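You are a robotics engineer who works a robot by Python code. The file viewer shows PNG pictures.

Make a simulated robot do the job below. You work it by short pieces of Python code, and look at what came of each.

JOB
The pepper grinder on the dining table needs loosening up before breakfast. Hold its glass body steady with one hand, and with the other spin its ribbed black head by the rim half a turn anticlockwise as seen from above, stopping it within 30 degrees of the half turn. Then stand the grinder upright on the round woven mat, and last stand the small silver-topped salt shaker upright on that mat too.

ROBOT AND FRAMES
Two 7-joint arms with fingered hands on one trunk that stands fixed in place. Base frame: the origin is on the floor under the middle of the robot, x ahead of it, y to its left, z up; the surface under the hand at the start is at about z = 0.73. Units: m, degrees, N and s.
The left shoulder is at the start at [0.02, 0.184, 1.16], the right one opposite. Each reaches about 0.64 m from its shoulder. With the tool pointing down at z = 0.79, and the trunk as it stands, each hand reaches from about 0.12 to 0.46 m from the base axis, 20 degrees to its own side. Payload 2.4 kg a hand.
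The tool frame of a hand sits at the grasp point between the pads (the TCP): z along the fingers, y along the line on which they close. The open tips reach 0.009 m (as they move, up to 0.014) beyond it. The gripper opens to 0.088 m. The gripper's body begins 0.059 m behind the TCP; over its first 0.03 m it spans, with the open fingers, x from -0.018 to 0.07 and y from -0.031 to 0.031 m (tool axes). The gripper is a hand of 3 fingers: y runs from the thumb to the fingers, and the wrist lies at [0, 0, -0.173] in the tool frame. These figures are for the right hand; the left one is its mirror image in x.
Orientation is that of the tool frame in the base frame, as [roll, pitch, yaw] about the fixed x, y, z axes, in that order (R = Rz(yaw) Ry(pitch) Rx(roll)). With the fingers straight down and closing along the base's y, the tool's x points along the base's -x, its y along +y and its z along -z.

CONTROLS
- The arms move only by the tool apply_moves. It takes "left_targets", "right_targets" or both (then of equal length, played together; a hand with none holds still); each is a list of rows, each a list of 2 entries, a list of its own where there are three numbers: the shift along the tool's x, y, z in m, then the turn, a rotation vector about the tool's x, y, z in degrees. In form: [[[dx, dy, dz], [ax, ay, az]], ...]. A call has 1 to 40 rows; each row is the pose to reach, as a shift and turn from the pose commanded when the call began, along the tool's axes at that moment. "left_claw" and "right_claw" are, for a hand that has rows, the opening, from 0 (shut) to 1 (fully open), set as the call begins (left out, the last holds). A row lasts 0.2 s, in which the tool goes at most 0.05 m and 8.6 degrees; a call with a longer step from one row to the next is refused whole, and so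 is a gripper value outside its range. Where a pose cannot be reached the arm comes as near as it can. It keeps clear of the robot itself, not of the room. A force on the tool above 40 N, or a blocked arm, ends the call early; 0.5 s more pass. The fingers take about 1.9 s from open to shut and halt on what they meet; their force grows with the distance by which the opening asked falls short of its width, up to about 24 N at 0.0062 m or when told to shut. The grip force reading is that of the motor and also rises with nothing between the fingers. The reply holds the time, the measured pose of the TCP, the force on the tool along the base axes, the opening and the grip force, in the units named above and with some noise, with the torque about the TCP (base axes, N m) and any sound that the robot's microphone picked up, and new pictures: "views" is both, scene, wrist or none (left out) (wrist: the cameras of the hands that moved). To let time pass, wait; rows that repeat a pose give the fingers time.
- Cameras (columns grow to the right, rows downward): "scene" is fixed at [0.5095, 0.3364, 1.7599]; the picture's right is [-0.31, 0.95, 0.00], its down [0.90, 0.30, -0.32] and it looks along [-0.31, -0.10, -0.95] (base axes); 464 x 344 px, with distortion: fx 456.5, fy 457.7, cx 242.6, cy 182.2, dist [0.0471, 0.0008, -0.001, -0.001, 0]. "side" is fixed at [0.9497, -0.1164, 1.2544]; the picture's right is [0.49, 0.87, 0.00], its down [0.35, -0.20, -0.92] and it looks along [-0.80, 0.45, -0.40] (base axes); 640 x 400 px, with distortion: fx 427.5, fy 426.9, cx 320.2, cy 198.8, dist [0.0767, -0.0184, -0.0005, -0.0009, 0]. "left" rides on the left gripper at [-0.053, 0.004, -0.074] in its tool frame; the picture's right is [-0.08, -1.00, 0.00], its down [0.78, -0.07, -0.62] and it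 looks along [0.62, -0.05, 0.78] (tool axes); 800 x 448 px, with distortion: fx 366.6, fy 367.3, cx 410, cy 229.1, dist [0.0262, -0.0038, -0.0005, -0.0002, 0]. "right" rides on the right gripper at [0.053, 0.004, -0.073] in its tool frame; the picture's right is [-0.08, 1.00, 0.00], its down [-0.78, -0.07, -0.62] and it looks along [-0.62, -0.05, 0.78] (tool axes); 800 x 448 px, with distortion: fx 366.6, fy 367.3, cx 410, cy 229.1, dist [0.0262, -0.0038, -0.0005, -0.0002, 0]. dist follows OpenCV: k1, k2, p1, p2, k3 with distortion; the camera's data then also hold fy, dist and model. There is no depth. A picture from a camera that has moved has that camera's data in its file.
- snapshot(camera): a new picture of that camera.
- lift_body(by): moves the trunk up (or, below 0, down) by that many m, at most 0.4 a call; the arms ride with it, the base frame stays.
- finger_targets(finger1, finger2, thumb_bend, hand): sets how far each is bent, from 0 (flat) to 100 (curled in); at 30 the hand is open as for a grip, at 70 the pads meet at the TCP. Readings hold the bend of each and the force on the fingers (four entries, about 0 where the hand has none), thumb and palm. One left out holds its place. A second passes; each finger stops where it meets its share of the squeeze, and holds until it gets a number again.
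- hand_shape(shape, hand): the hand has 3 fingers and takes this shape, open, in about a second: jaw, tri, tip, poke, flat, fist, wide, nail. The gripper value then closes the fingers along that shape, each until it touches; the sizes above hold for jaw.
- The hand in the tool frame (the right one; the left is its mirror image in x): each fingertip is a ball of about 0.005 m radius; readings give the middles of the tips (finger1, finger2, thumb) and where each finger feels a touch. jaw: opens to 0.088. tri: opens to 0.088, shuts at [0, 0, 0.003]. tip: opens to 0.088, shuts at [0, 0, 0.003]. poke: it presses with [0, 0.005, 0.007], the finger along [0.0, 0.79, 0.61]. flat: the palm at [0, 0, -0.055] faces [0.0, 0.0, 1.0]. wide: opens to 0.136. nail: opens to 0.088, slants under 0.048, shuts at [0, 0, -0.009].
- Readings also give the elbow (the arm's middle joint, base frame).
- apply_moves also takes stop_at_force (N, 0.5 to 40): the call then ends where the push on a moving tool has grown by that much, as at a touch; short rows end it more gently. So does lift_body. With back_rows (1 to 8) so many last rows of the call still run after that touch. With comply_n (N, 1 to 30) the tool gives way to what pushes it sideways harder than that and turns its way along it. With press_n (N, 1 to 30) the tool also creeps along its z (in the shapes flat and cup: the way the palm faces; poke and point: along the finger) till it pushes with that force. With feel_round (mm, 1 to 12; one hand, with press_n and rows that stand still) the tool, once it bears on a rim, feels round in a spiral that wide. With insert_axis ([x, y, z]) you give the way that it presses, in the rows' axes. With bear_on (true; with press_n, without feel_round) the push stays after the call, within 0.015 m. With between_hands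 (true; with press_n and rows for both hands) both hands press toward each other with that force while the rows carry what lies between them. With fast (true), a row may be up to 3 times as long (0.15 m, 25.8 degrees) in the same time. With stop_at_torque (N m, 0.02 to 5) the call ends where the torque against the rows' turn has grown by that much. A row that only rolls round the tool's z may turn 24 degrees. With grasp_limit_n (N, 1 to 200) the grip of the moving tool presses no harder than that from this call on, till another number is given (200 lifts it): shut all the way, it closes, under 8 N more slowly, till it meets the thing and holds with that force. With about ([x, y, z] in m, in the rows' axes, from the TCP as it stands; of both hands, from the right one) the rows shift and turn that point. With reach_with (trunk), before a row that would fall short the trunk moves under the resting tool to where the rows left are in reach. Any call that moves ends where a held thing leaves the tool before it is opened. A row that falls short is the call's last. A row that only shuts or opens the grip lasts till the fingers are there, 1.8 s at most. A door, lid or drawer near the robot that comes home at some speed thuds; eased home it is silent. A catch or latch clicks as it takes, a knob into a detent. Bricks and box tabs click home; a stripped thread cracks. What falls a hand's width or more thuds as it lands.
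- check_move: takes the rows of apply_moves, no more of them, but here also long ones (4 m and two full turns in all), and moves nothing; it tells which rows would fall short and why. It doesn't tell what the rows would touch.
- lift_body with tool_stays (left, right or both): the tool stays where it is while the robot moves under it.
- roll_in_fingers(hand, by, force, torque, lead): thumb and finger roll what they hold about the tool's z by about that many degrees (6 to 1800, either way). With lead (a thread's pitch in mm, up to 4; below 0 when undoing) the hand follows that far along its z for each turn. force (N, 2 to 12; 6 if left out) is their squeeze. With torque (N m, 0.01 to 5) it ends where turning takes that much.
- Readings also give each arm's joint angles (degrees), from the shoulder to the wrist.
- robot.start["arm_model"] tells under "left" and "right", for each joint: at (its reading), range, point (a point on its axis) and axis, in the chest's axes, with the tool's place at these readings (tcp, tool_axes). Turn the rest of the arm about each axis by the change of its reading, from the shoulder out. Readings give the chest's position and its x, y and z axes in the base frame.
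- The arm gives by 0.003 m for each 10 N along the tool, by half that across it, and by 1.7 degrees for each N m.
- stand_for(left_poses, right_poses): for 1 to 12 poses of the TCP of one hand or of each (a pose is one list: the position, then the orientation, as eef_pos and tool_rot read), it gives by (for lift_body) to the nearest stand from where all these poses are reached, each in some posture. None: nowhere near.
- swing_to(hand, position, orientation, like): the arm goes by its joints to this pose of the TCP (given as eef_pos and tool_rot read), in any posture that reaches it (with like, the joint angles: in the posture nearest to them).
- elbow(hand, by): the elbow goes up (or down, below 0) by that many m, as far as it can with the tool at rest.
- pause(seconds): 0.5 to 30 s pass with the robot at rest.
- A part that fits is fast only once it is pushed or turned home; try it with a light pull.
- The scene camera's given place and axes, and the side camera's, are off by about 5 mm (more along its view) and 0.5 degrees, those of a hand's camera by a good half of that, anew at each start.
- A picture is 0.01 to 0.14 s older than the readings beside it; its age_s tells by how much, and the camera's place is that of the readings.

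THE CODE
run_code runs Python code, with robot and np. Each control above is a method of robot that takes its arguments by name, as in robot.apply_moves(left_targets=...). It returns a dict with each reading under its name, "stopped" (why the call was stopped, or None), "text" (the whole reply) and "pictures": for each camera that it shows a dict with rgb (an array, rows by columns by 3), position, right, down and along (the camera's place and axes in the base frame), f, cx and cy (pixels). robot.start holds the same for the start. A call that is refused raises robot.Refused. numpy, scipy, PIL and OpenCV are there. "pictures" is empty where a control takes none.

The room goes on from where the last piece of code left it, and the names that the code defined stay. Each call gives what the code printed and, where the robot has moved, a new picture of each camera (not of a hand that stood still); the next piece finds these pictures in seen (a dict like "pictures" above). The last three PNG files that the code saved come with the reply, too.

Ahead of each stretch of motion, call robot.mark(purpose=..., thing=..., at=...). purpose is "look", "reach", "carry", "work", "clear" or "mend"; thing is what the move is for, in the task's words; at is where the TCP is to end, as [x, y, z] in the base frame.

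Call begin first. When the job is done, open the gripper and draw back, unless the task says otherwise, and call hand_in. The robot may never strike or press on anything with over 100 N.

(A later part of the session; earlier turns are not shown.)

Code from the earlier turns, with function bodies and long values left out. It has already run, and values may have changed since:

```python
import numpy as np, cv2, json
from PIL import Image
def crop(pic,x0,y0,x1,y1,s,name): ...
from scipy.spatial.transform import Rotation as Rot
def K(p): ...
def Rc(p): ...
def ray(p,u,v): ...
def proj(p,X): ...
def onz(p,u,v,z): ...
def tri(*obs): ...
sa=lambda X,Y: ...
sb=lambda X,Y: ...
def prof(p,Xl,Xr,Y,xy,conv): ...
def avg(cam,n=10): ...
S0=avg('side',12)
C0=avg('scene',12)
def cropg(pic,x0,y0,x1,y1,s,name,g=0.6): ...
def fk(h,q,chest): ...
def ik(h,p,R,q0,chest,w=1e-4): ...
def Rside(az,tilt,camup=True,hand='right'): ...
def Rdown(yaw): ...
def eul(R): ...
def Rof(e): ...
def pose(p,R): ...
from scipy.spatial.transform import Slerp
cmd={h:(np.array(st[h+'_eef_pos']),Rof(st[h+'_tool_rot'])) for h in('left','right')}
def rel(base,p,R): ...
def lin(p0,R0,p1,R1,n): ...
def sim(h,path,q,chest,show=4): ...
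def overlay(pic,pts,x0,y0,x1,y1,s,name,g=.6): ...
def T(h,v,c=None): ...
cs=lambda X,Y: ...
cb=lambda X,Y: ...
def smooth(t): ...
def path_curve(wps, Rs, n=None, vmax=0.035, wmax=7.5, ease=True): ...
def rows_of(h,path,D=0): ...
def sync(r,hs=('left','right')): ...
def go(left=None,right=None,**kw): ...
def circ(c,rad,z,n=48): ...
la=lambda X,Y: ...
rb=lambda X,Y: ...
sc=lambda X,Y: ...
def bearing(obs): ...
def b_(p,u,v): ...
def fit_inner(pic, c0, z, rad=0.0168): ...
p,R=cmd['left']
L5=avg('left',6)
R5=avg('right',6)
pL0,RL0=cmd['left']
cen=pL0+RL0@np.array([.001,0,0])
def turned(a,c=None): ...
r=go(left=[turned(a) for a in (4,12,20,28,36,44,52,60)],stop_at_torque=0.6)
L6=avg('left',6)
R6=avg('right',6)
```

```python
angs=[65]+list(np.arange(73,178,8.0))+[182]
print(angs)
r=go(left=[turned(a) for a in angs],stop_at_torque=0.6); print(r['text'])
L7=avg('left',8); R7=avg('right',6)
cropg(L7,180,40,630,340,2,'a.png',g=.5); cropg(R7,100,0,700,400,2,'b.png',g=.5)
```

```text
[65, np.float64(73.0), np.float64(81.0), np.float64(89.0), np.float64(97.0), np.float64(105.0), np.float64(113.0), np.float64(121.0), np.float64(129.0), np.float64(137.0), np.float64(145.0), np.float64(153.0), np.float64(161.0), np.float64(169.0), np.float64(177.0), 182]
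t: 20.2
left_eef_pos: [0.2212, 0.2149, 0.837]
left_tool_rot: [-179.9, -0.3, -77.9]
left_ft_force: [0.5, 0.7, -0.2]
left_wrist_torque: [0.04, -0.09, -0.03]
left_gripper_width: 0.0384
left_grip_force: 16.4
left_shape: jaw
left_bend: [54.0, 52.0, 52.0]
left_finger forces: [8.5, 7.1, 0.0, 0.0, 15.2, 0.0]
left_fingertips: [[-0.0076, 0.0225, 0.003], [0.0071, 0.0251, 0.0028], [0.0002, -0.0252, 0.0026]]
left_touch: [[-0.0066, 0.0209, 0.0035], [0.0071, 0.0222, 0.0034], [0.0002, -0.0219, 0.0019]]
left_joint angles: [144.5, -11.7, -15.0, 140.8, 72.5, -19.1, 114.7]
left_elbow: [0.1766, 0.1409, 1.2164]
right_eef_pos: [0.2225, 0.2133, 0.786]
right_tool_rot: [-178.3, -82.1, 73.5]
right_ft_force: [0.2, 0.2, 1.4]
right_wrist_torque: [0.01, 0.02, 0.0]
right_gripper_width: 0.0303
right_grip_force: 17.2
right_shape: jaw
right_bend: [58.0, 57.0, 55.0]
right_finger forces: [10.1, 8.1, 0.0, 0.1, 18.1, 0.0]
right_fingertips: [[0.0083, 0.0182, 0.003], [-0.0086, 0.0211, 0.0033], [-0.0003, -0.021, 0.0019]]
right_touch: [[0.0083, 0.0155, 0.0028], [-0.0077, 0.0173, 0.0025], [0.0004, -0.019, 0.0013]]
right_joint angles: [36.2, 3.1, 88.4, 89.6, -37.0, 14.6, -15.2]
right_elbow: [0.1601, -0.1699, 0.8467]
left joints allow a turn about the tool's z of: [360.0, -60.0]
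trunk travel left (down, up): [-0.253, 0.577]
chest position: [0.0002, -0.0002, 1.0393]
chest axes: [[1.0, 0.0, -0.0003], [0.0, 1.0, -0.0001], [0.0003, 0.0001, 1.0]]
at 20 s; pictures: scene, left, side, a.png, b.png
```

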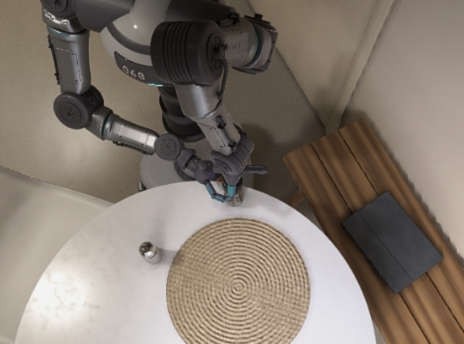

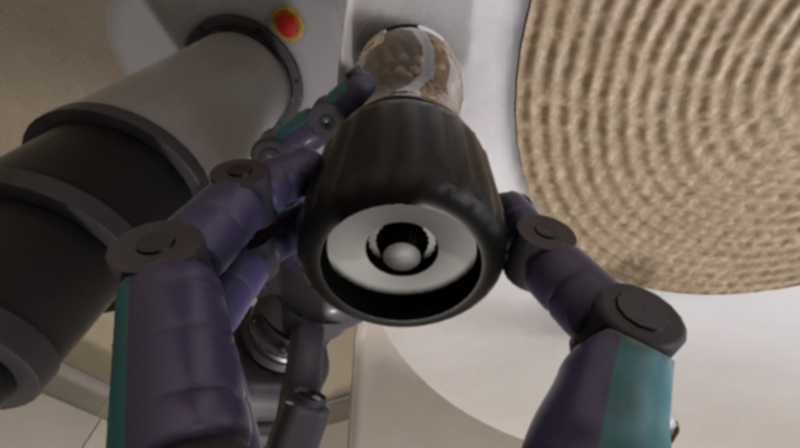

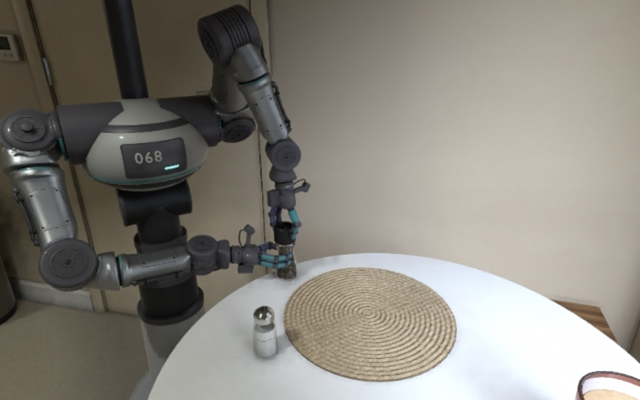

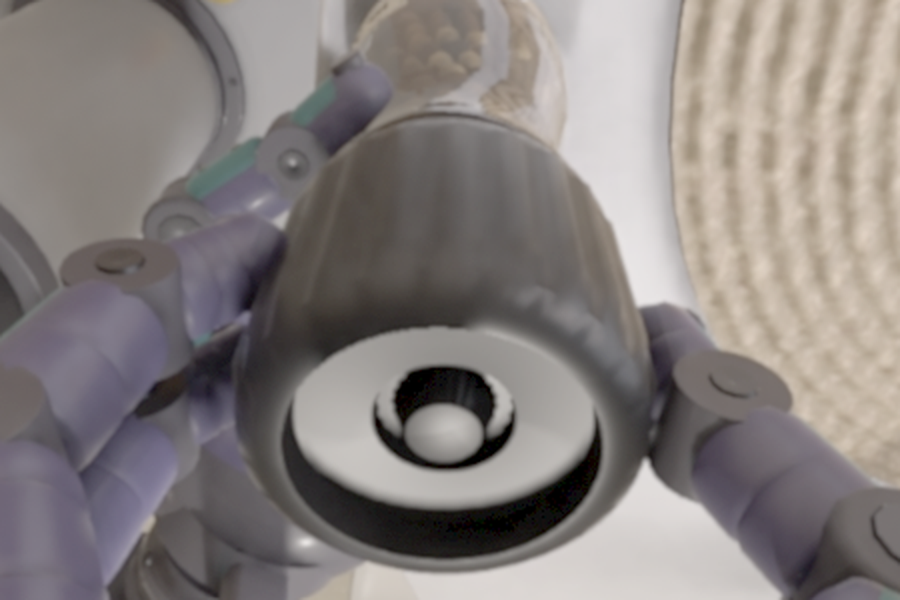

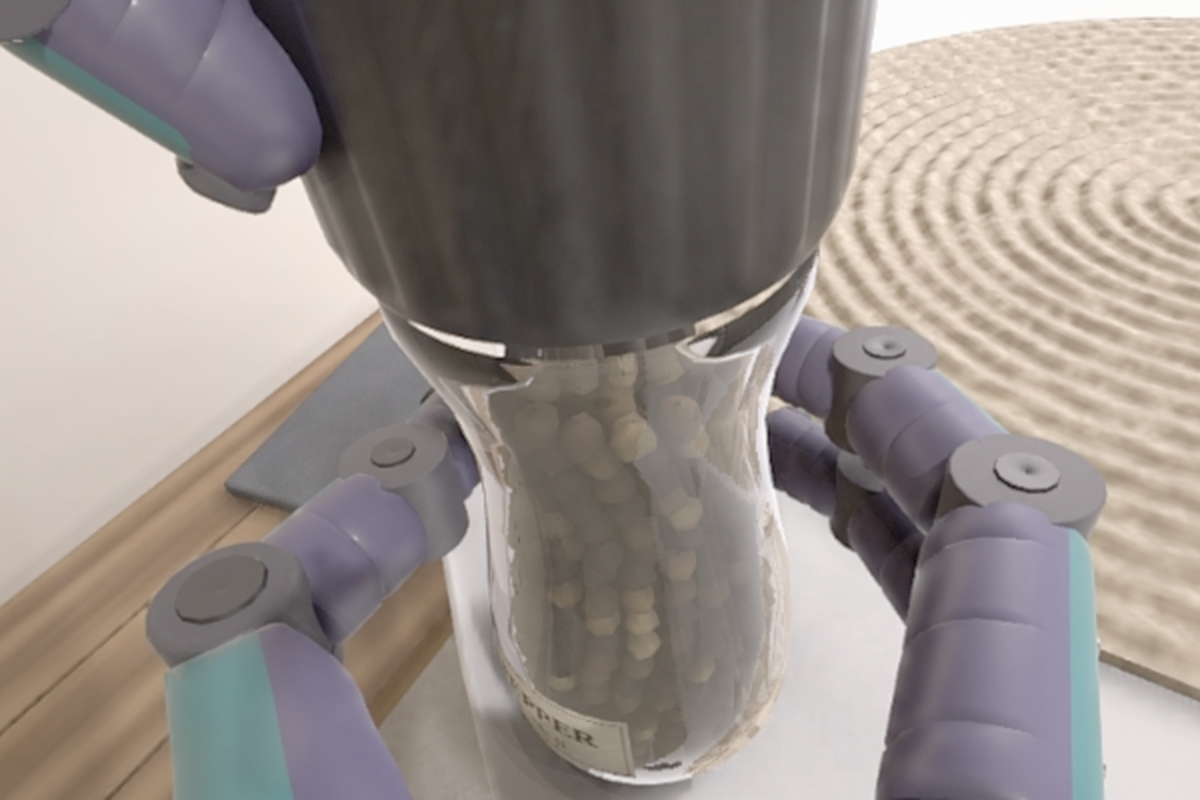

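```python
from scipy.ndimage import map_coordinates, gaussian_filter
def unwrap(pic,z0=.8575):
    c0=onz(pic,402,262,z0)[:2]
    c=c0
    to=pic['position'][:2]-c; a0=np.arctan2(to[1],to[0])
    A=a0+np.radians(np.linspace(-62,62,620)); Z=np.linspace(.820,.853,130)
    AA,ZZ=np.meshgrid(A,Z); X=np.c_[(c[0]+.0222*np.cos(AA)).ravel(),(c[1]+.0222*np.sin(AA)).ravel(),ZZ.ravel()]
    uv=proj(pic,X); g=np.log(pic['rgb'].astype(float).mean(2)+5)
    U=map_coordinates(g,[uv[:,1],uv[:,0]],order=1).reshape(AA.shape)
    U=gaussian_filter(U,2)-gaussian_filter(U,(12,30)); return U
Us=[unwrap(p) for p in (L5,L6,L7)]
im=np.vstack([np.vstack([np.clip(128+U*600,0,255),np.full((6,620),255)]) for U in Us]).astype(np.uint8)
Image.fromarray(im).resize((1240,im.shape[0]*2)).save('a.png')
for U in Us[1:]:
    a=Us[0][10:100];b=U[10:100]
    cc=[(np.corrcoef(a[:,150:470].ravel(),b[:,150+s:470+s].ravel())[0,1],s*.2) for s in range(-140,141,2)]
    print([(round(c,2),round(s,1)) for c,s in sorted(cc)[::-1][:5]])
```

```text
[(np.float64(0.48), -5.6), (np.float64(0.48), -5.2), (np.float64(0.47), -6.0), (np.float64(0.47), -4.8), (np.float64(0.46), -6.4)]
[(np.float64(0.46), -6.8), (np.float64(0.46), -7.2), (np.float64(0.46), -6.4), (np.float64(0.45), -7.6), (np.float64(0.45), -6.0)]
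at 20 s; pictures: a.png
```

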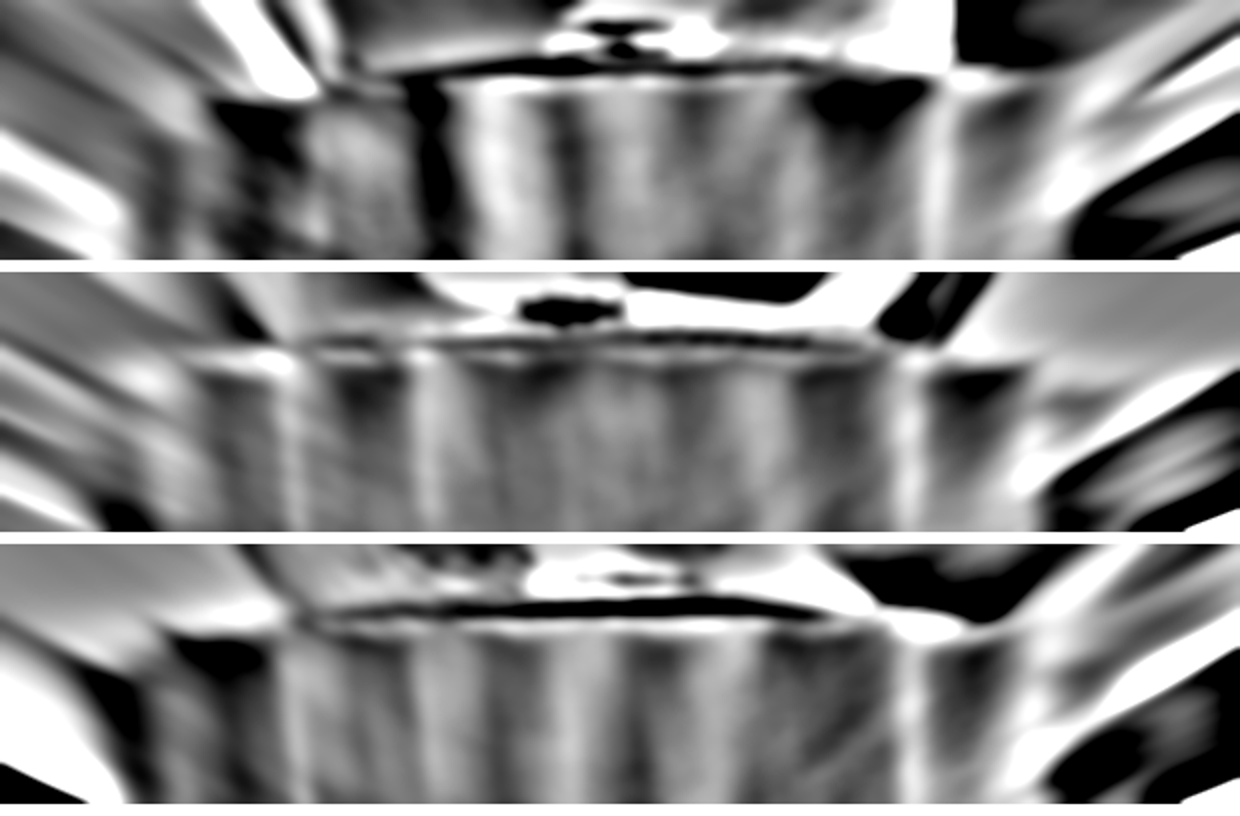

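```python
p,R=cmd['left']
up=np.array([p[0]+.012,p[1]-.006,.915])
robot.mark(purpose='clear',thing='ribbed black head of the pepper grinder',at=[float(v) for v in up])
PL=path_curve([p,p+[0,0,.05],up],[R,R],n=5)
print(robot.check_move(left_targets=rows_of('left',PL))['text'][:200])
r=go(left=[(p,R)],left_claw=0.85)
print(r['left_gripper_width'],r['left_finger forces'])
if r['left_gripper_width']>0.06:
    r=go(left=PL)
print(r['text'])
```

```text
every row is in reach
left fingertips at the last pose, as now bent (base frame): [[0.209, 0.211, 0.913], [0.211, 0.195, 0.913], [0.258, 0.213, 0.914]]
0.0753 [0.0, 0.0, 0.0, 0.1, 0.1, 0.1]
t: 24.0
left_eef_pos: [0.2334, 0.2081, 0.9132]
left_tool_rot: [-180.0, -0.3, -77.9]
left_ft_force: [-0.5, 0.6, 0.5]
left_wrist_torque: [-0.01, -0.01, -0.01]
left_gripper_width: 0.0754
left_grip_force: 0.0
left_shape: jaw
left_bend: [36.0, 36.0, 37.0]
left_finger forces: [0.1, 0.0, 0.0, 0.0, 0.1, 0.1]
left_fingertips: [[-0.0088, 0.0426, 0.0044], [0.0082, 0.0427, 0.0043], [0.0003, -0.044, 0.0034]]
left_joint angles: [161.6, -20.4, -18.1, 136.6, 41.8, -38.6, 145.2]
left_elbow: [0.1177, 0.1101, 1.2474]
right_eef_pos: [0.2226, 0.2134, 0.7859]
right_tool_rot: [-178.3, -82.1, 73.4]
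right_ft_force: [0.2, -0.2, 0.8]
right_wrist_torque: [-0.01, 0.05, 0.03]
right_gripper_width: 0.0299
right_grip_force: 17.9
right_shape: jaw
right_bend: [58.0, 57.0, 55.0]
right_finger forces: [10.7, 7.6, 0.0, 0.0, 18.1, 0.0]
right_fingertips: [[0.0083, 0.0182, 0.003], [-0.0086, 0.0211, 0.0033], [-0.0003, -0.021, 0.0019]]
right_touch: [[0.0074, 0.0165, 0.0027], [-0.0087, 0.0181, 0.0026], [0.0001, -0.0187, 0.0014]]
right_joint angles: [35.9, 3.0, 88.5, 89.4, -37.2, 14.5, -15.2]
right_elbow: [0.1589, -0.1679, 0.8459]
left joints allow a turn about the tool's z of: [360.0, -30.0]
trunk travel left (down, up): [-0.253, 0.577]
chest position: [0.0002, -0.0005, 1.0401]
chest axes: [[1.0, 0.0, -0.0002], [0.0, 1.0, -0.0001], [0.0002, 0.0001, 1.0]]
at 24 s; pictures: scene, left, side
```

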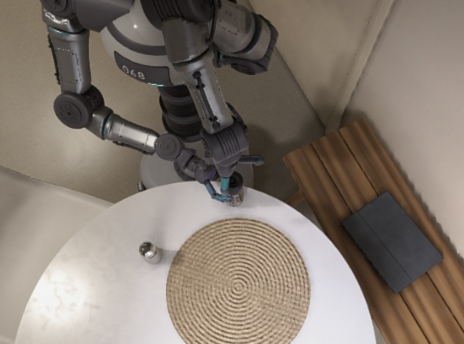

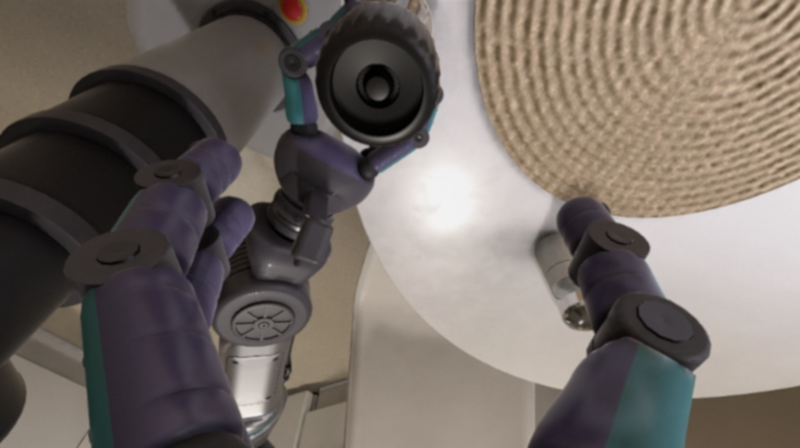

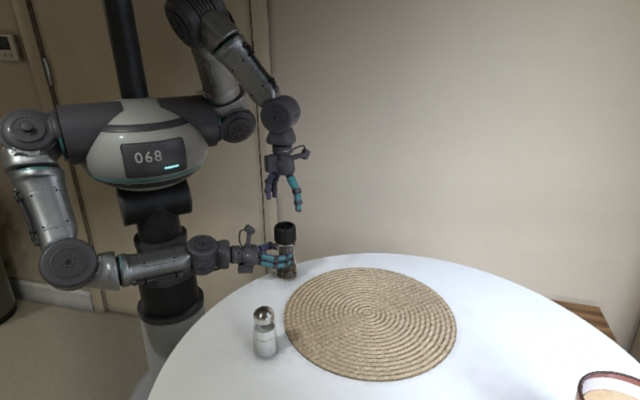

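```python
p,R=cmd['right']
pm=np.array([.342,.250,p[2]+.003])
robot.mark(purpose='carry',thing='pepper grinder',at=[float(v) for v in pm])
end=pm+[0,0,.008]
PR=path_curve([p,p+[0,0,.04],end+[0,0,.02],end],[R,R],n=9)
print([q[0] for q in PR])
c=robot.check_move(right_targets=rows_of('right',PR+[(pm-[0,0,.005],R)])); print(c['text'][:300])
if c['text'].startswith('every row'):
    r=go(right=PR); print(r['text'])
    S8=avg('side',8); cropg(S8,250,200,400,330,6,'a.png')
```

```text
[array([0.2255, 0.215 , 0.7938]), array([0.2333, 0.2173, 0.8025]), array([0.2487, 0.222 , 0.8095]), array([0.2707, 0.2286, 0.8133]), array([0.2951, 0.2359, 0.8135]), array([0.317 , 0.2425, 0.8108]), array([0.3325, 0.2471, 0.8061]), array([0.3402, 0.2495, 0.801 ]), array([0.342 , 0.25  , 0.7969])]
every row is in reach
right fingertips at the last pose, as now bent (base frame): [[0.36, 0.25, 0.792], [0.361, 0.247, 0.776], [0.322, 0.258, 0.784]]
t: 26.4
left_eef_pos: [0.2335, 0.2081, 0.9132]
left_tool_rot: [-180.0, -0.3, -77.9]
left_ft_force: [0.5, -0.3, -0.3]
left_wrist_torque: [-0.01, 0.0, -0.01]
left_gripper_width: 0.0754
left_grip_force: 0.1
left_shape: jaw
left_bend: [36.0, 36.0, 37.0]
left_finger forces: [0.0, 0.0, 0.0, 0.0, 0.1, 0.1]
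left_fingertips: [[-0.0088, 0.0426, 0.0044], [0.0082, 0.0427, 0.0043], [0.0003, -0.044, 0.0034]]
left_joint angles: [161.6, -20.4, -18.1, 136.6, 41.8, -38.6, 145.2]
left_elbow: [0.1177, 0.1101, 1.2474]
right_eef_pos: [0.3402, 0.25, 0.7956]
right_tool_rot: [-178.7, -82.1, 73.8]
right_ft_force: [-0.7, -0.2, -1.8]
right_wrist_torque: [0.01, -0.02, -0.01]
right_gripper_width: 0.0297
right_grip_force: 18.3
right_shape: jaw
right_bend: [59.0, 57.0, 55.0]
right_finger forces: [10.1, 7.5, 0.1, 0.0, 17.4, 0.1]
right_fingertips: [[0.0083, 0.0182, 0.003], [-0.0086, 0.0211, 0.0033], [-0.0003, -0.021, 0.0019]]
right_touch: [[0.008, 0.0156, 0.0027], [-0.0075, 0.0181, 0.0022], [-0.0003, -0.0192, 0.0024]]
right_joint angles: [44.4, -16.1, 104.9, 45.9, -33.3, -14.1, -19.0]
right_elbow: [0.1805, -0.0936, 0.8857]
right joints allow a turn about the tool's z of: [250.0, -140.0]
trunk travel left (down, up): [-0.253, 0.577]
chest position: [0.0003, -0.0005, 1.0401]
chest axes: [[1.0, 0.0, -0.0003], [0.0, 1.0, -0.0001], [0.0003, 0.0001, 1.0]]
at 26 s; pictures: scene, right, side, a.png
```

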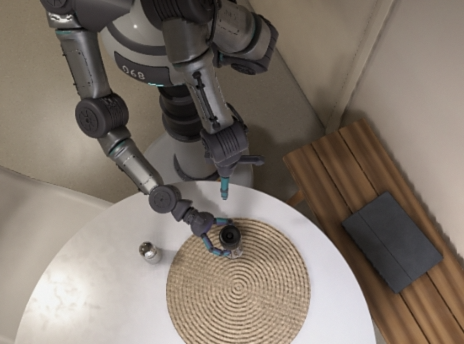

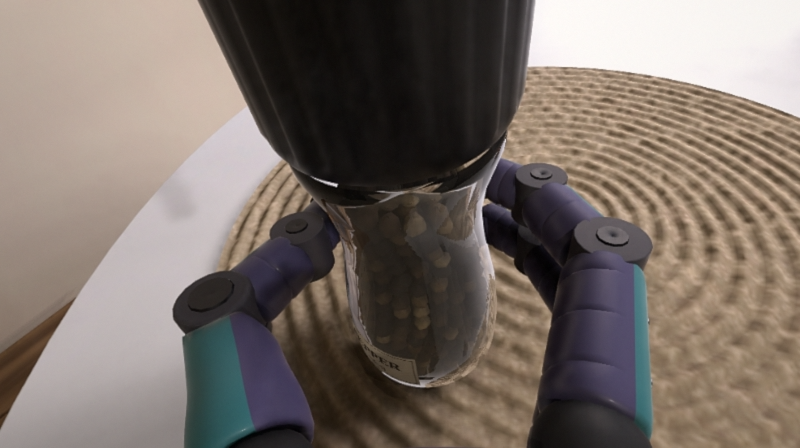

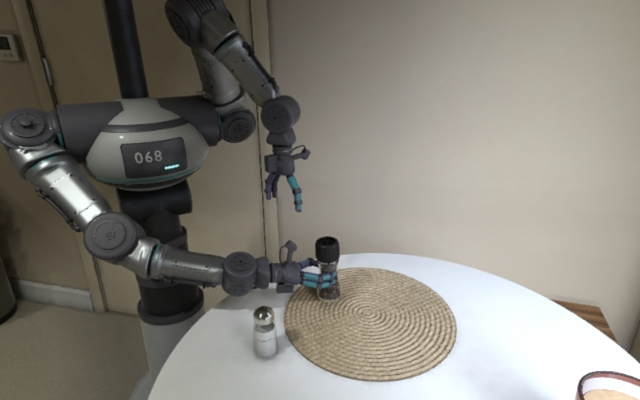

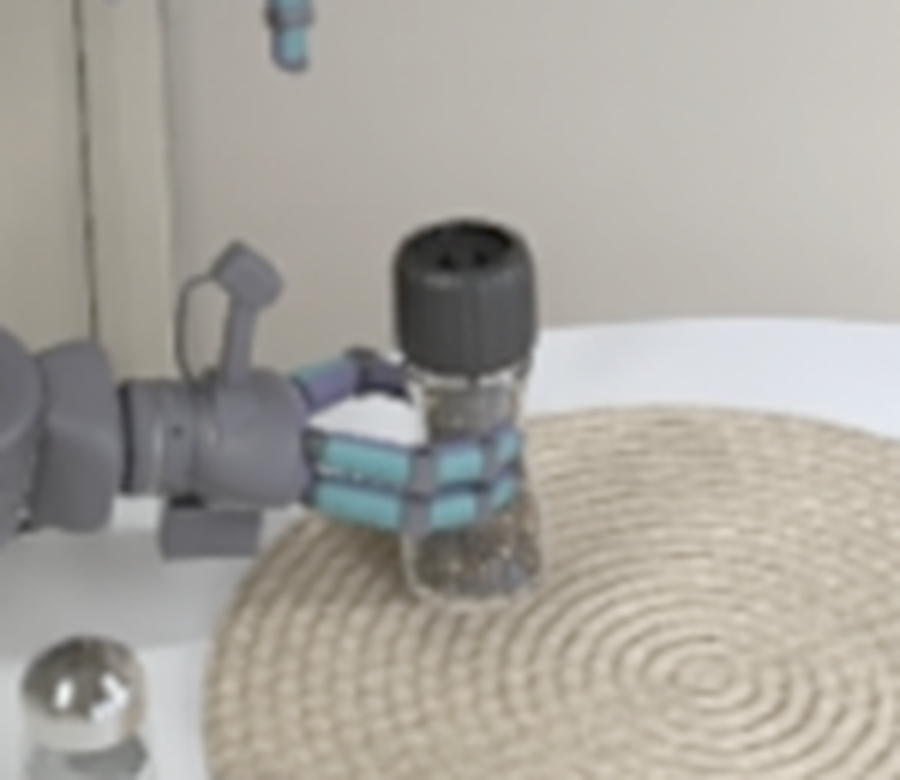

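```python
R8=avg('right',6); C8=avg('scene',8)
cropg(C8,205,215,260,270,14,'a.png'); cropg(S8,305,230,350,305,12,'b.png'); cropg(R8,180,0,580,400,2,'c.png',g=.55)
```

```text
at 26 s; pictures: a.png, b.png, c.png
```

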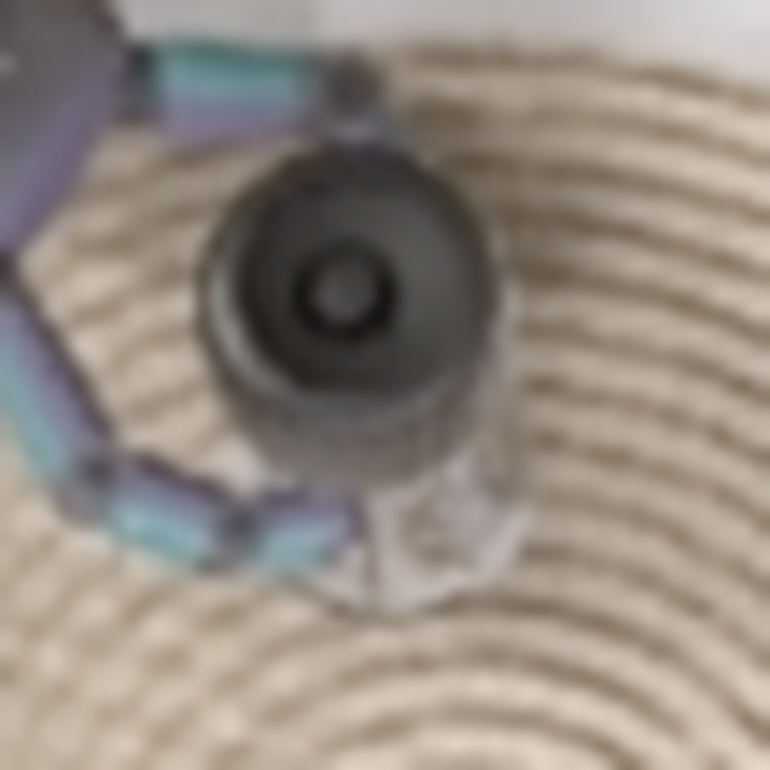

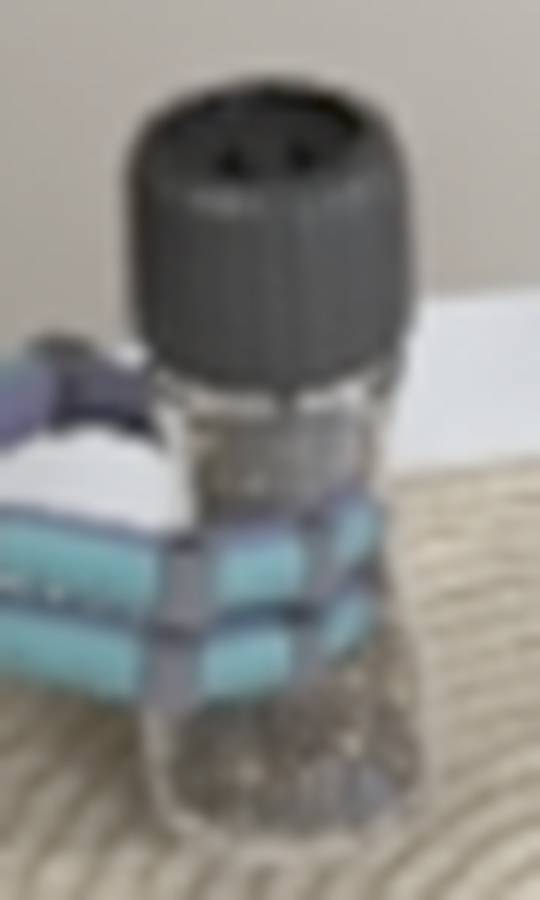

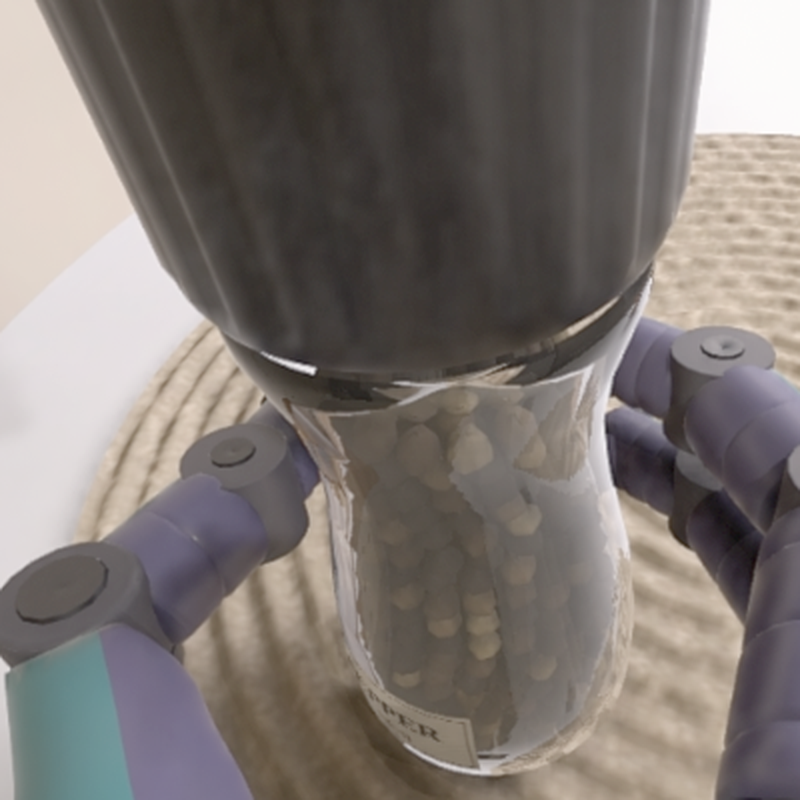

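```python
c8=lambda X,Y:(C8,205+(X+.5)/14-.5,215+(Y+.5)/14-.5); s8=lambda X,Y:(S8,305+(X+.5)/12-.5,230+(Y+.5)/12-.5)
c0=lambda X,Y:(C0,210+(X+.5)/14-.5,165+(Y+.5)/14-.5); s0=lambda X,Y:(S0,262+(X+.5)/12-.5,215+(Y+.5)/12-.5)
t0,e=tri(c0(322,233),s0(290,135)); b0,e2=tri(c0(335,462),s0(308,715)); print(t0,b0,e,e2,(t0-b0)/np.linalg.norm(t0-b0))
t1,e=tri(c8(347,283),s8(268,140)); b1,e2=tri(c8(385,470),s8(290,760)); print(t1,b1,e,e2,(t1-b1)/np.linalg.norm(t1-b1))
print('top moved',t1-t0,'TCP moved',np.array(r['right_eef_pos'])-[.2224,.2134,.786])
```

```text
[0.2171 0.2167 0.8457] [0.2171 0.2163 0.7264] [0.0021, 0.0021] [0.0021, 0.0021] [0.0004 0.0027 1.    ]
[0.3307 0.249  0.8552] [0.3341 0.2529 0.7373] [0.0009, 0.0009] [0.0015, 0.0015] [-0.0284 -0.0326  0.9991]
top moved [0.1136 0.0324 0.0095] TCP moved [0.1178 0.0366 0.0096]
at 26 s; pictures: none, as the robot has not moved
```

```python
p,R=cmd['right']
Rc_=Rot.from_rotvec([-.037,.029,0]).as_matrix()@R
Rh=Slerp([0,1],Rot.from_matrix([R,Rc_]))(.55).as_matrix()
PR=[(p-[0,0,.002],Rh)]+[(p-[0,0,d],Rc_) for d in (.004,.006,.0075,.009,.0105,.012,.0135)]
r=go(right=PR,stop_at_force=2.5); print(r['text'])
```

```text
STOPPED stopped in row 6 (right hand): the force on the tool changed by as much as was asked; the commanded pose now lies on the row's line, as far along as the tool got
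t: 28.2
left_eef_pos: [0.2334, 0.2081, 0.9132]
left_tool_rot: [-180.0, -0.3, -77.9]
left_ft_force: [0.7, -0.8, 0.0]
left_wrist_torque: [-0.01, 0.03, -0.02]
left_gripper_width: 0.0754
left_grip_force: 0.1
left_shape: jaw
left_bend: [36.0, 36.0, 37.0]
left_finger forces: [0.1, 0.0, 0.1, 0.1, 0.0, 0.0]
left_fingertips: [[-0.0088, 0.0426, 0.0044], [0.0082, 0.0427, 0.0043], [0.0003, -0.044, 0.0034]]
left_joint angles: [161.6, -20.4, -18.2, 136.6, 41.8, -38.6, 145.2]
left_elbow: [0.1177, 0.1101, 1.2474]
right_eef_pos: [0.3431, 0.2512, 0.791]
right_tool_rot: [-174.0, -79.4, 69.1]
right_ft_force: [0.7, -0.3, -1.4]
right_wrist_torque: [0.01, 0.01, 0.02]
right_gripper_width: 0.0297
right_grip_force: 17.9
right_shape: jaw
right_bend: [59.0, 56.0, 55.0]
right_finger forces: [10.1, 7.7, 0.0, 0.0, 17.5, 0.0]
right_fingertips: [[0.0083, 0.0182, 0.003], [-0.0086, 0.0211, 0.0033], [-0.0003, -0.021, 0.0019]]
right_touch: [[0.0081, 0.0164, 0.0031], [-0.0076, 0.0179, 0.0031], [0.0009, -0.0197, 0.0021]]
right_joint angles: [47.1, -16.4, 100.6, 44.8, -32.2, -12.5, -14.5]
right_elbow: [0.1856, -0.0912, 0.8927]
right joints allow a turn about the tool's z of: [250.0, -150.0]
trunk travel left (down, up): [-0.253, 0.577]
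chest position: [0.0003, -0.0005, 1.0401]
chest axes: [[1.0, 0.0, -0.0003], [0.0, 1.0, -0.0001], [0.0003, 0.0001, 1.0]]
stopped in row 6 (right hand): the force on the tool changed by as much as was asked; the commanded pose now lies on the row's line, as far along as the tool got
at 28 s; pictures: scene, right, side
```

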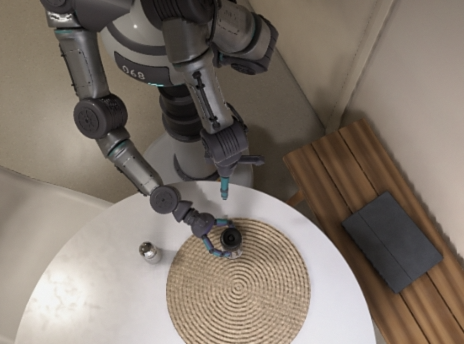

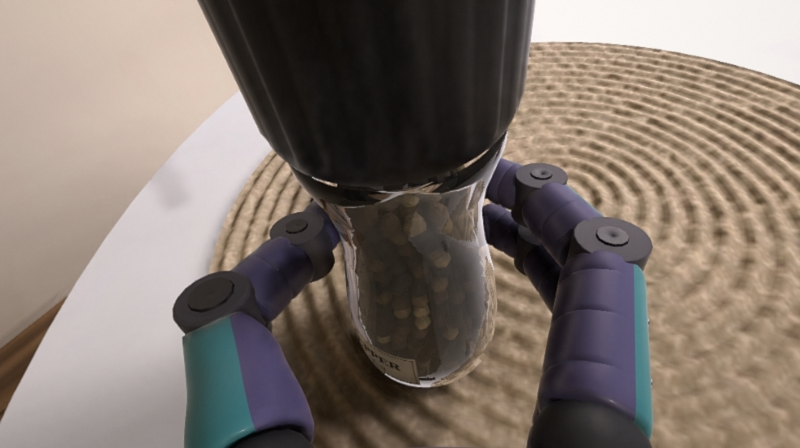

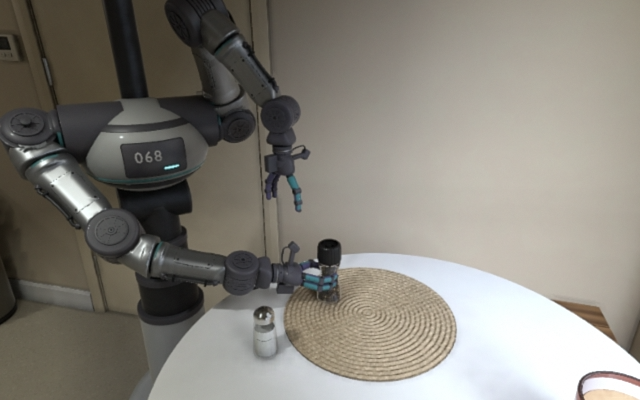

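```python
cmd['right']=(np.array(r['right_eef_pos']),Rc_)
p,R=cmd['right']
r=go(right=[(p-[0,0,.0012],R)]); print(r['right_eef_pos'],r['right_ft_force'],r['right_wrist_torque'])
p,R=cmd['right']
back=np.array([.265,.07,.825])
if r['right_ft_force'][2]>-0.9:
    robot.mark(purpose='clear',thing='pepper grinder',at=[float(v) for v in back])
    r=go(right=[(p,R)],right_claw=0.9); print(r['text'])
```

```text
[0.341, 0.2506, 0.788] [1.8, -0.3, 1.9] [0.0, 0.01, -0.01]
t: 30.9
left_eef_pos: [0.2334, 0.2081, 0.9132]
left_tool_rot: [-180.0, -0.3, -77.9]
left_ft_force: [-0.6, 0.0, 0.6]
left_mean force: [-0.22, 0.01, 0.06]
left_wrist_torque: [0.01, 0.02, 0.0]
left_gripper_width: 0.0754
left_grip_force: 0.1
left_shape: jaw
left_bend: [36.0, 36.0, 37.0]
left_finger forces: [0.0, 0.0, 0.0, 0.0, 0.0, 0.0]
left_fingertips: [[-0.0088, 0.0426, 0.0044], [0.0082, 0.0427, 0.0043], [0.0003, -0.044, 0.0034]]
left_joint angles: [161.6, -20.4, -18.1, 136.6, 41.8, -38.6, 145.2]
left_elbow: [0.1177, 0.1101, 1.2474]
right_eef_pos: [0.3414, 0.2506, 0.7881]
right_tool_rot: [-174.2, -79.5, 69.2]
right_ft_force: [-0.9, -0.3, 0.8]
right_mean force: [-0.05, -0.05, -0.24]
right_wrist_torque: [0.02, 0.04, 0.01]
right_gripper_width: 0.0803
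right_grip_force: 0.1
right_shape: jaw
right_bend: [34.0, 34.0, 34.0]
right_finger forces: [0.1, 0.1, 0.0, 0.0, 0.0, 0.1]
right_fingertips: [[0.0091, 0.0447, 0.004], [-0.0077, 0.0451, 0.0043], [-0.0005, -0.0457, 0.0032]]
right_joint angles: [46.9, -16.4, 100.7, 44.7, -32.2, -12.6, -14.7]
right_elbow: [0.1868, -0.0952, 0.8888]
right joints allow a turn about the tool's z of: [250.0, -160.0]
trunk travel left (down, up): [-0.253, 0.577]
chest position: [0.0002, -0.0005, 1.0401]
chest axes: [[1.0, 0.0, -0.0002], [0.0, 1.0, -0.0001], [0.0002, 0.0001, 1.0]]
at 31 s; pictures: scene, right, side
```

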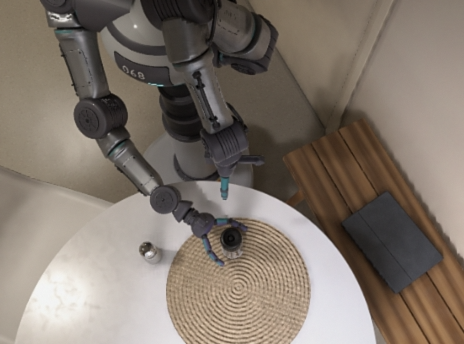

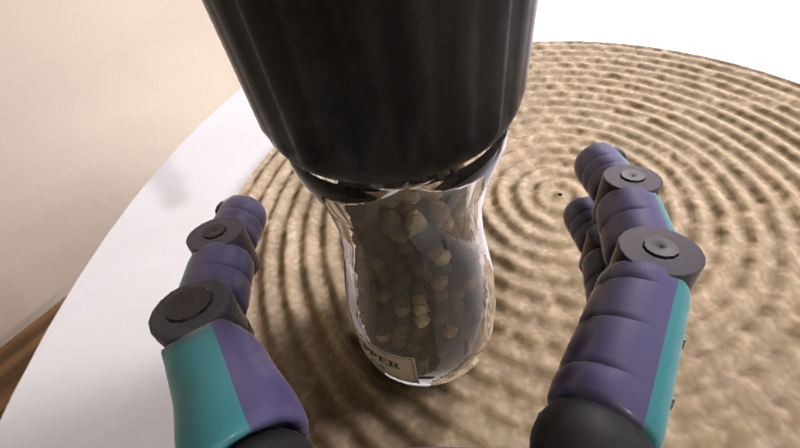

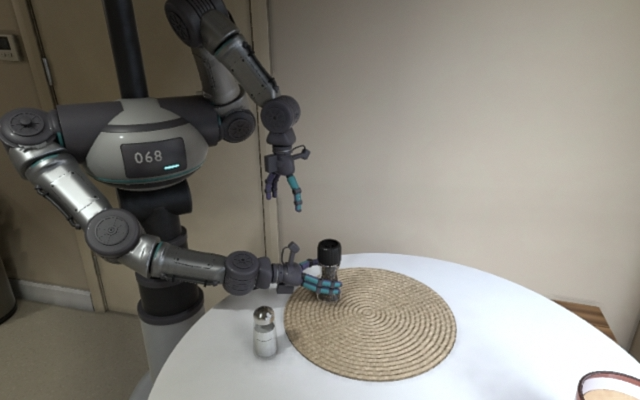

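```python
p,R=cmd['right']
back=np.array([.268,.095,.822])
robot.mark(purpose='clear',thing='pepper grinder',at=[float(v) for v in back])
PR=path_curve([p,p-.09*R[:,2],back],[R,R],n=8)
c=robot.check_move(right_targets=rows_of('right',PR)); print(c['text'][:200])
assert c['text'].startswith('every row')
r=go(right=PR); print(r['right_eef_pos'],r['right_ft_force'],r['right_elbow'])
SA=np.array([.411,.086]); YS=200
pl,Rl=cmd['left']
PL=path_curve([pl,[.35,.12,.915],np.r_[SA,.865]],[Rl,Rdown(YS)],wmax=8.4)
c=robot.check_move(left_targets=rows_of('left',PL+[(np.r_[SA,.77],Rdown(YS)),(np.r_[SA,.80],Rdown(YS)),(np.array([.44,.21,.80]),Rdown(YS)),(np.array([.44,.21,.77]),Rdown(YS))])); print(len(PL),c['text'][:400])
if c['text'].startswith('every row') and not r['stopped']:
    robot.mark(purpose='reach',thing='salt shaker',at=[float(v) for v in np.r_[SA,.772]])
    r=go(left=PL); print(r['text'])
```

```text
every row is in reach
right fingertips at the last pose, as now bent (base frame): [[0.311, 0.088, 0.827], [0.31, 0.085, 0.811], [0.222, 0.109, 0.821]]
[0.2648, 0.0951, 0.8204] [0.2, 0.3, 0.3] [0.1905, -0.2814, 0.903]
13 every row is in reach
left fingertips at the last pose, as now bent (base frame): [[0.434, 0.251, 0.766], [0.419, 0.246, 0.766], [0.456, 0.167, 0.767]]
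t: 35.9
left_eef_pos: [0.4144, 0.0827, 0.8641]
left_tool_rot: [-179.9, 0.1, -159.8]
left_ft_force: [-1.2, 0.4, 0.1]
left_wrist_torque: [-0.01, -0.01, 0.03]
left_gripper_width: 0.0754
left_grip_force: 0.0
left_shape: jaw
left_bend: [36.0, 36.0, 37.0]
left_finger forces: [0.1, 0.0, 0.0, 0.1, 0.1, 0.0]
left_fingertips: [[-0.0088, 0.0426, 0.0044], [0.0082, 0.0427, 0.0043], [0.0003, -0.044, 0.0034]]
left_joint angles: [124.5, -13.4, 5.9, 70.6, 3.4, -52.7, 122.6]
left_elbow: [0.2282, 0.1278, 1.1506]
right_eef_pos: [0.2652, 0.0956, 0.8204]
right_tool_rot: [-173.9, -79.4, 69.2]
right_ft_force: [0.3, -0.3, 0.9]
right_wrist_torque: [-0.02, -0.02, 0.02]
right_gripper_width: 0.0803
right_grip_force: 0.0
right_shape: jaw
right_bend: [34.0, 34.0, 34.0]
right_finger forces: [0.1, 0.0, 0.0, 0.0, 0.0, 0.0]
right_fingertips: [[0.0091, 0.0447, 0.004], [-0.0077, 0.0451, 0.0043], [-0.0005, -0.0457, 0.0032]]
right_joint angles: [51.5, 30.5, 85.0, 112.6, -29.3, 11.5, -8.2]
right_elbow: [0.1909, -0.2832, 0.9026]
left joints allow a turn about the tool's z of: [330.0, -60.0]
trunk travel left (down, up): [-0.253, 0.577]
chest position: [0.0002, -0.0006, 1.0401]
chest axes: [[1.0, 0.0, -0.0002], [0.0, 1.0, 0.0], [0.0002, 0.0, 1.0]]
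at 36 s; pictures: scene, right, left, side
```

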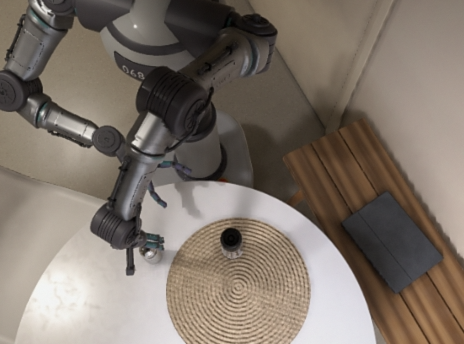

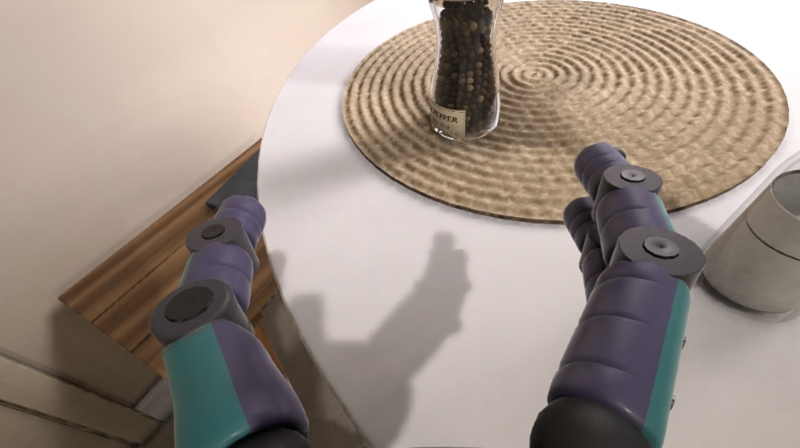

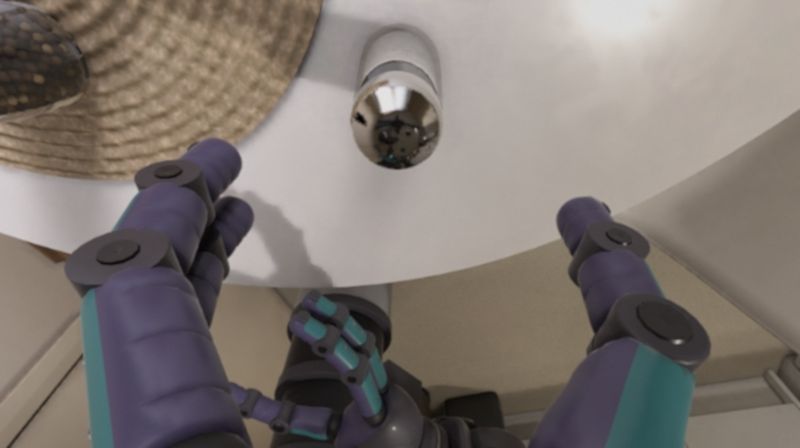

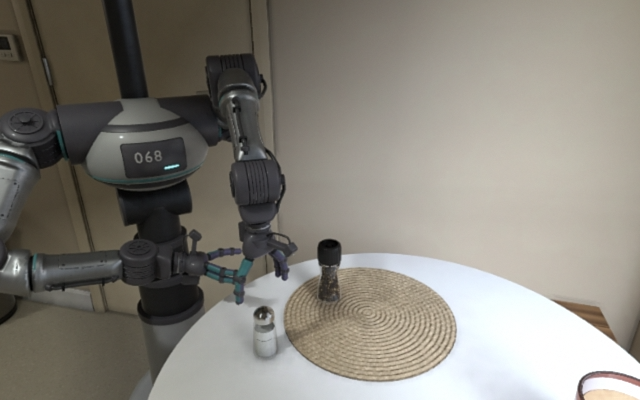

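```python
L9=avg('left',6); S9=avg('side',8)
cl={h:(np.array(r[h+'_eef_pos']),Rof(r[h+'_tool_rot'])) for h in ('left','right')}
Rl=cl['left'][1]
L9c=dict(L9); L9c['position']=L9['position']+Rl@np.array([0,-.0025,0])*1.0
print('right vec',L9['right'],'shift',L9c['position']-L9['position'])
tips=[T('left',v,cl) for v in r['left_fingertips']]
print(proj(L9c,np.array(tips)),proj(S9,np.array(tips)))
print(tri((L9c,396,124),(S9,240+145.5/6-.5+1.2,205+665.5/6-.5-.7)))
for z in (.795,.80,.805): 
    X=onz(L9c,396,124,z); o,d1=ray(L9c,351,124); o,d2=ray(L9c,441,124); print(z,X,2*np.linalg.norm(X-o)*np.sin(np.arccos(d1@d2)/2))
print('base',onz(L9c,399,62,.735))
overlay(L9c,tips,150,0,650,280,2,'a.png',g=.7)
overlay(S9,tips,220,250,310,370,8,'b.png',g=.9)
```

```text
right vec [ 0.4236 -0.9059  0.0032] shift [ 0.0009 -0.0023  0.    ]
[[225.3545 156.218 ]
 [239.6483 214.9404]
 [571.6849 215.1128]] [[286.029  277.2632]
 [278.7192 273.4502]
 [240.768  299.5983]]
(array([0.4103, 0.0848, 0.8028]), [0.0002, 0.0002])
0.795 [0.4071 0.0836 0.795 ] 0.03621251433625691
0.8 [0.4091 0.0843 0.8   ] 0.03494991278427702
0.805 [0.411 0.085 0.805] 0.033687311232297124
base [0.4149 0.087  0.735 ]
at 36 s; pictures: a.png, b.png
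```

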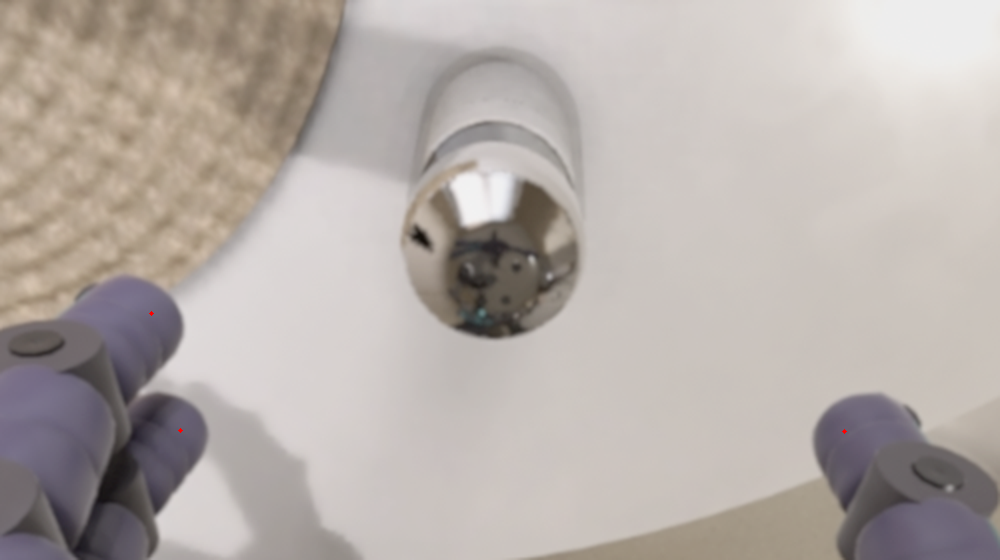

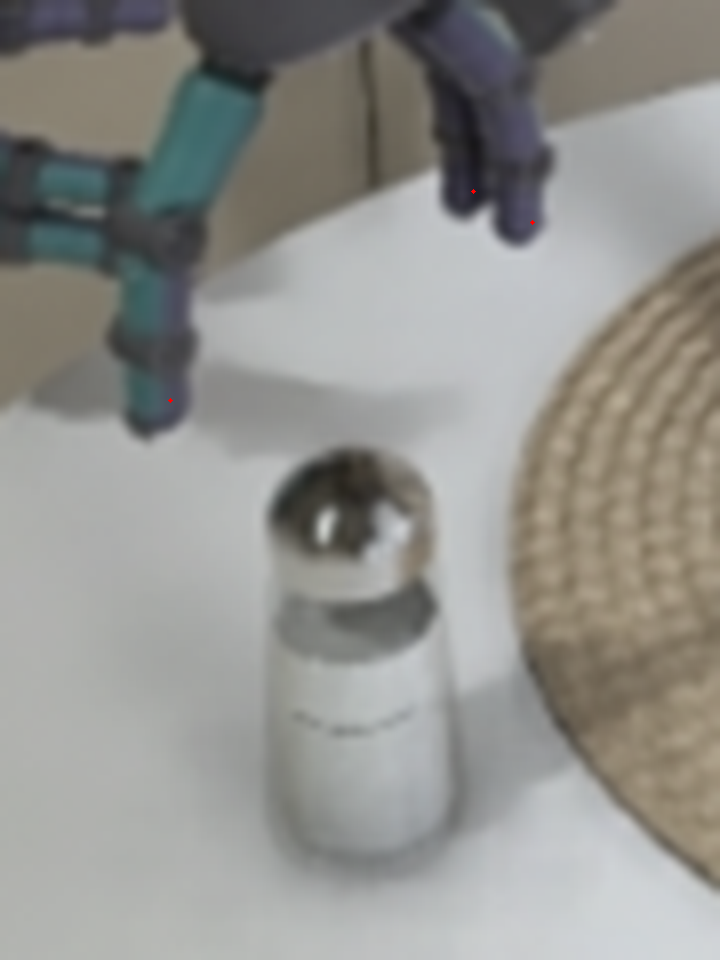

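```python
cmd['left']=(np.array(r['left_eef_pos']),cmd['left'][1])
p,R=cmd['left']
SA=np.array([.4107,.0852]); ps=np.r_[SA,.782]
robot.mark(purpose='reach',thing='salt shaker',at=[float(v) for v in ps])
PL=path_curve([p,ps+[0,0,.045],ps],[R,R],n=6)
r=go(left=PL); print(r['left_eef_pos'],r['left_ft_force'],r['left_finger forces'])
L10=robot.snapshot(camera='left')['pictures']['left']; Image.fromarray(L10['rgb']).save('a.png')
if not r['stopped'] and max(r['left_finger forces'])<.5 and np.linalg.norm(np.array(r['left_eef_pos'])-ps)<.004:
    r=go(left=[cmd['left']],left_claw=0.0,grasp_limit_n=10); print(r['text'])
```

```text
[0.4102, 0.0853, 0.7828] [0.7, -0.2, 0.2] [0.1, 0.0, 0.1, 0.1, 0.0, 0.1]
t: 40.0
left_eef_pos: [0.4102, 0.0853, 0.7831]
left_tool_rot: [-179.8, 0.0, -159.8]
left_ft_force: [0.4, 0.0, -0.1]
left_mean force: [0.14, 0.18, -0.08]
left_wrist_torque: [0.03, 0.03, 0.01]
left_gripper_width: 0.0324
left_grip_force: 6.3
left_shape: jaw
left_bend: [59.0, 58.0, 52.0]
left_finger forces: [1.0, 1.0, 0.1, 0.0, 2.1, 0.1]
left_fingertips: [[-0.0072, 0.0176, 0.0034], [0.0083, 0.0186, 0.003], [-0.0007, -0.0258, 0.0039]]
left_touch: [[-0.005, 0.0135, 0.0034], [0.007, 0.0135, 0.0042], [0.0004, -0.0207, 0.0028]]
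left_joint angles: [111.6, -14.3, 3.2, 68.1, 3.4, -42.6, 122.3]
left_elbow: [0.2457, 0.1254, 1.1008]
right_eef_pos: [0.2652, 0.0956, 0.8204]
right_tool_rot: [-173.9, -79.4, 69.2]
right_ft_force: [0.0, -0.1, -0.3]
right_mean force: [-0.12, -0.09, 0.05]
right_wrist_torque: [0.03, -0.01, 0.02]
right_gripper_width: 0.0803
right_grip_force: 0.1
right_shape: jaw
right_bend: [34.0, 34.0, 34.0]
right_finger forces: [0.1, 0.0, 0.1, 0.0, 0.1, 0.0]
right_fingertips: [[0.0091, 0.0447, 0.004], [-0.0077, 0.0451, 0.0043], [-0.0005, -0.0457, 0.0032]]
right_joint angles: [51.5, 30.5, 85.0, 112.6, -29.3, 11.5, -8.2]
right_elbow: [0.1909, -0.2832, 0.9026]
left joints allow a turn about the tool's z of: [330.0, -60.0]
trunk travel left (down, up): [-0.253, 0.577]
chest position: [0.0003, -0.0006, 1.0401]
chest axes: [[1.0, 0.0, -0.0003], [0.0, 1.0, 0.0], [0.0003, 0.0, 1.0]]
at 40 s; pictures: scene, left, side, a.png
```

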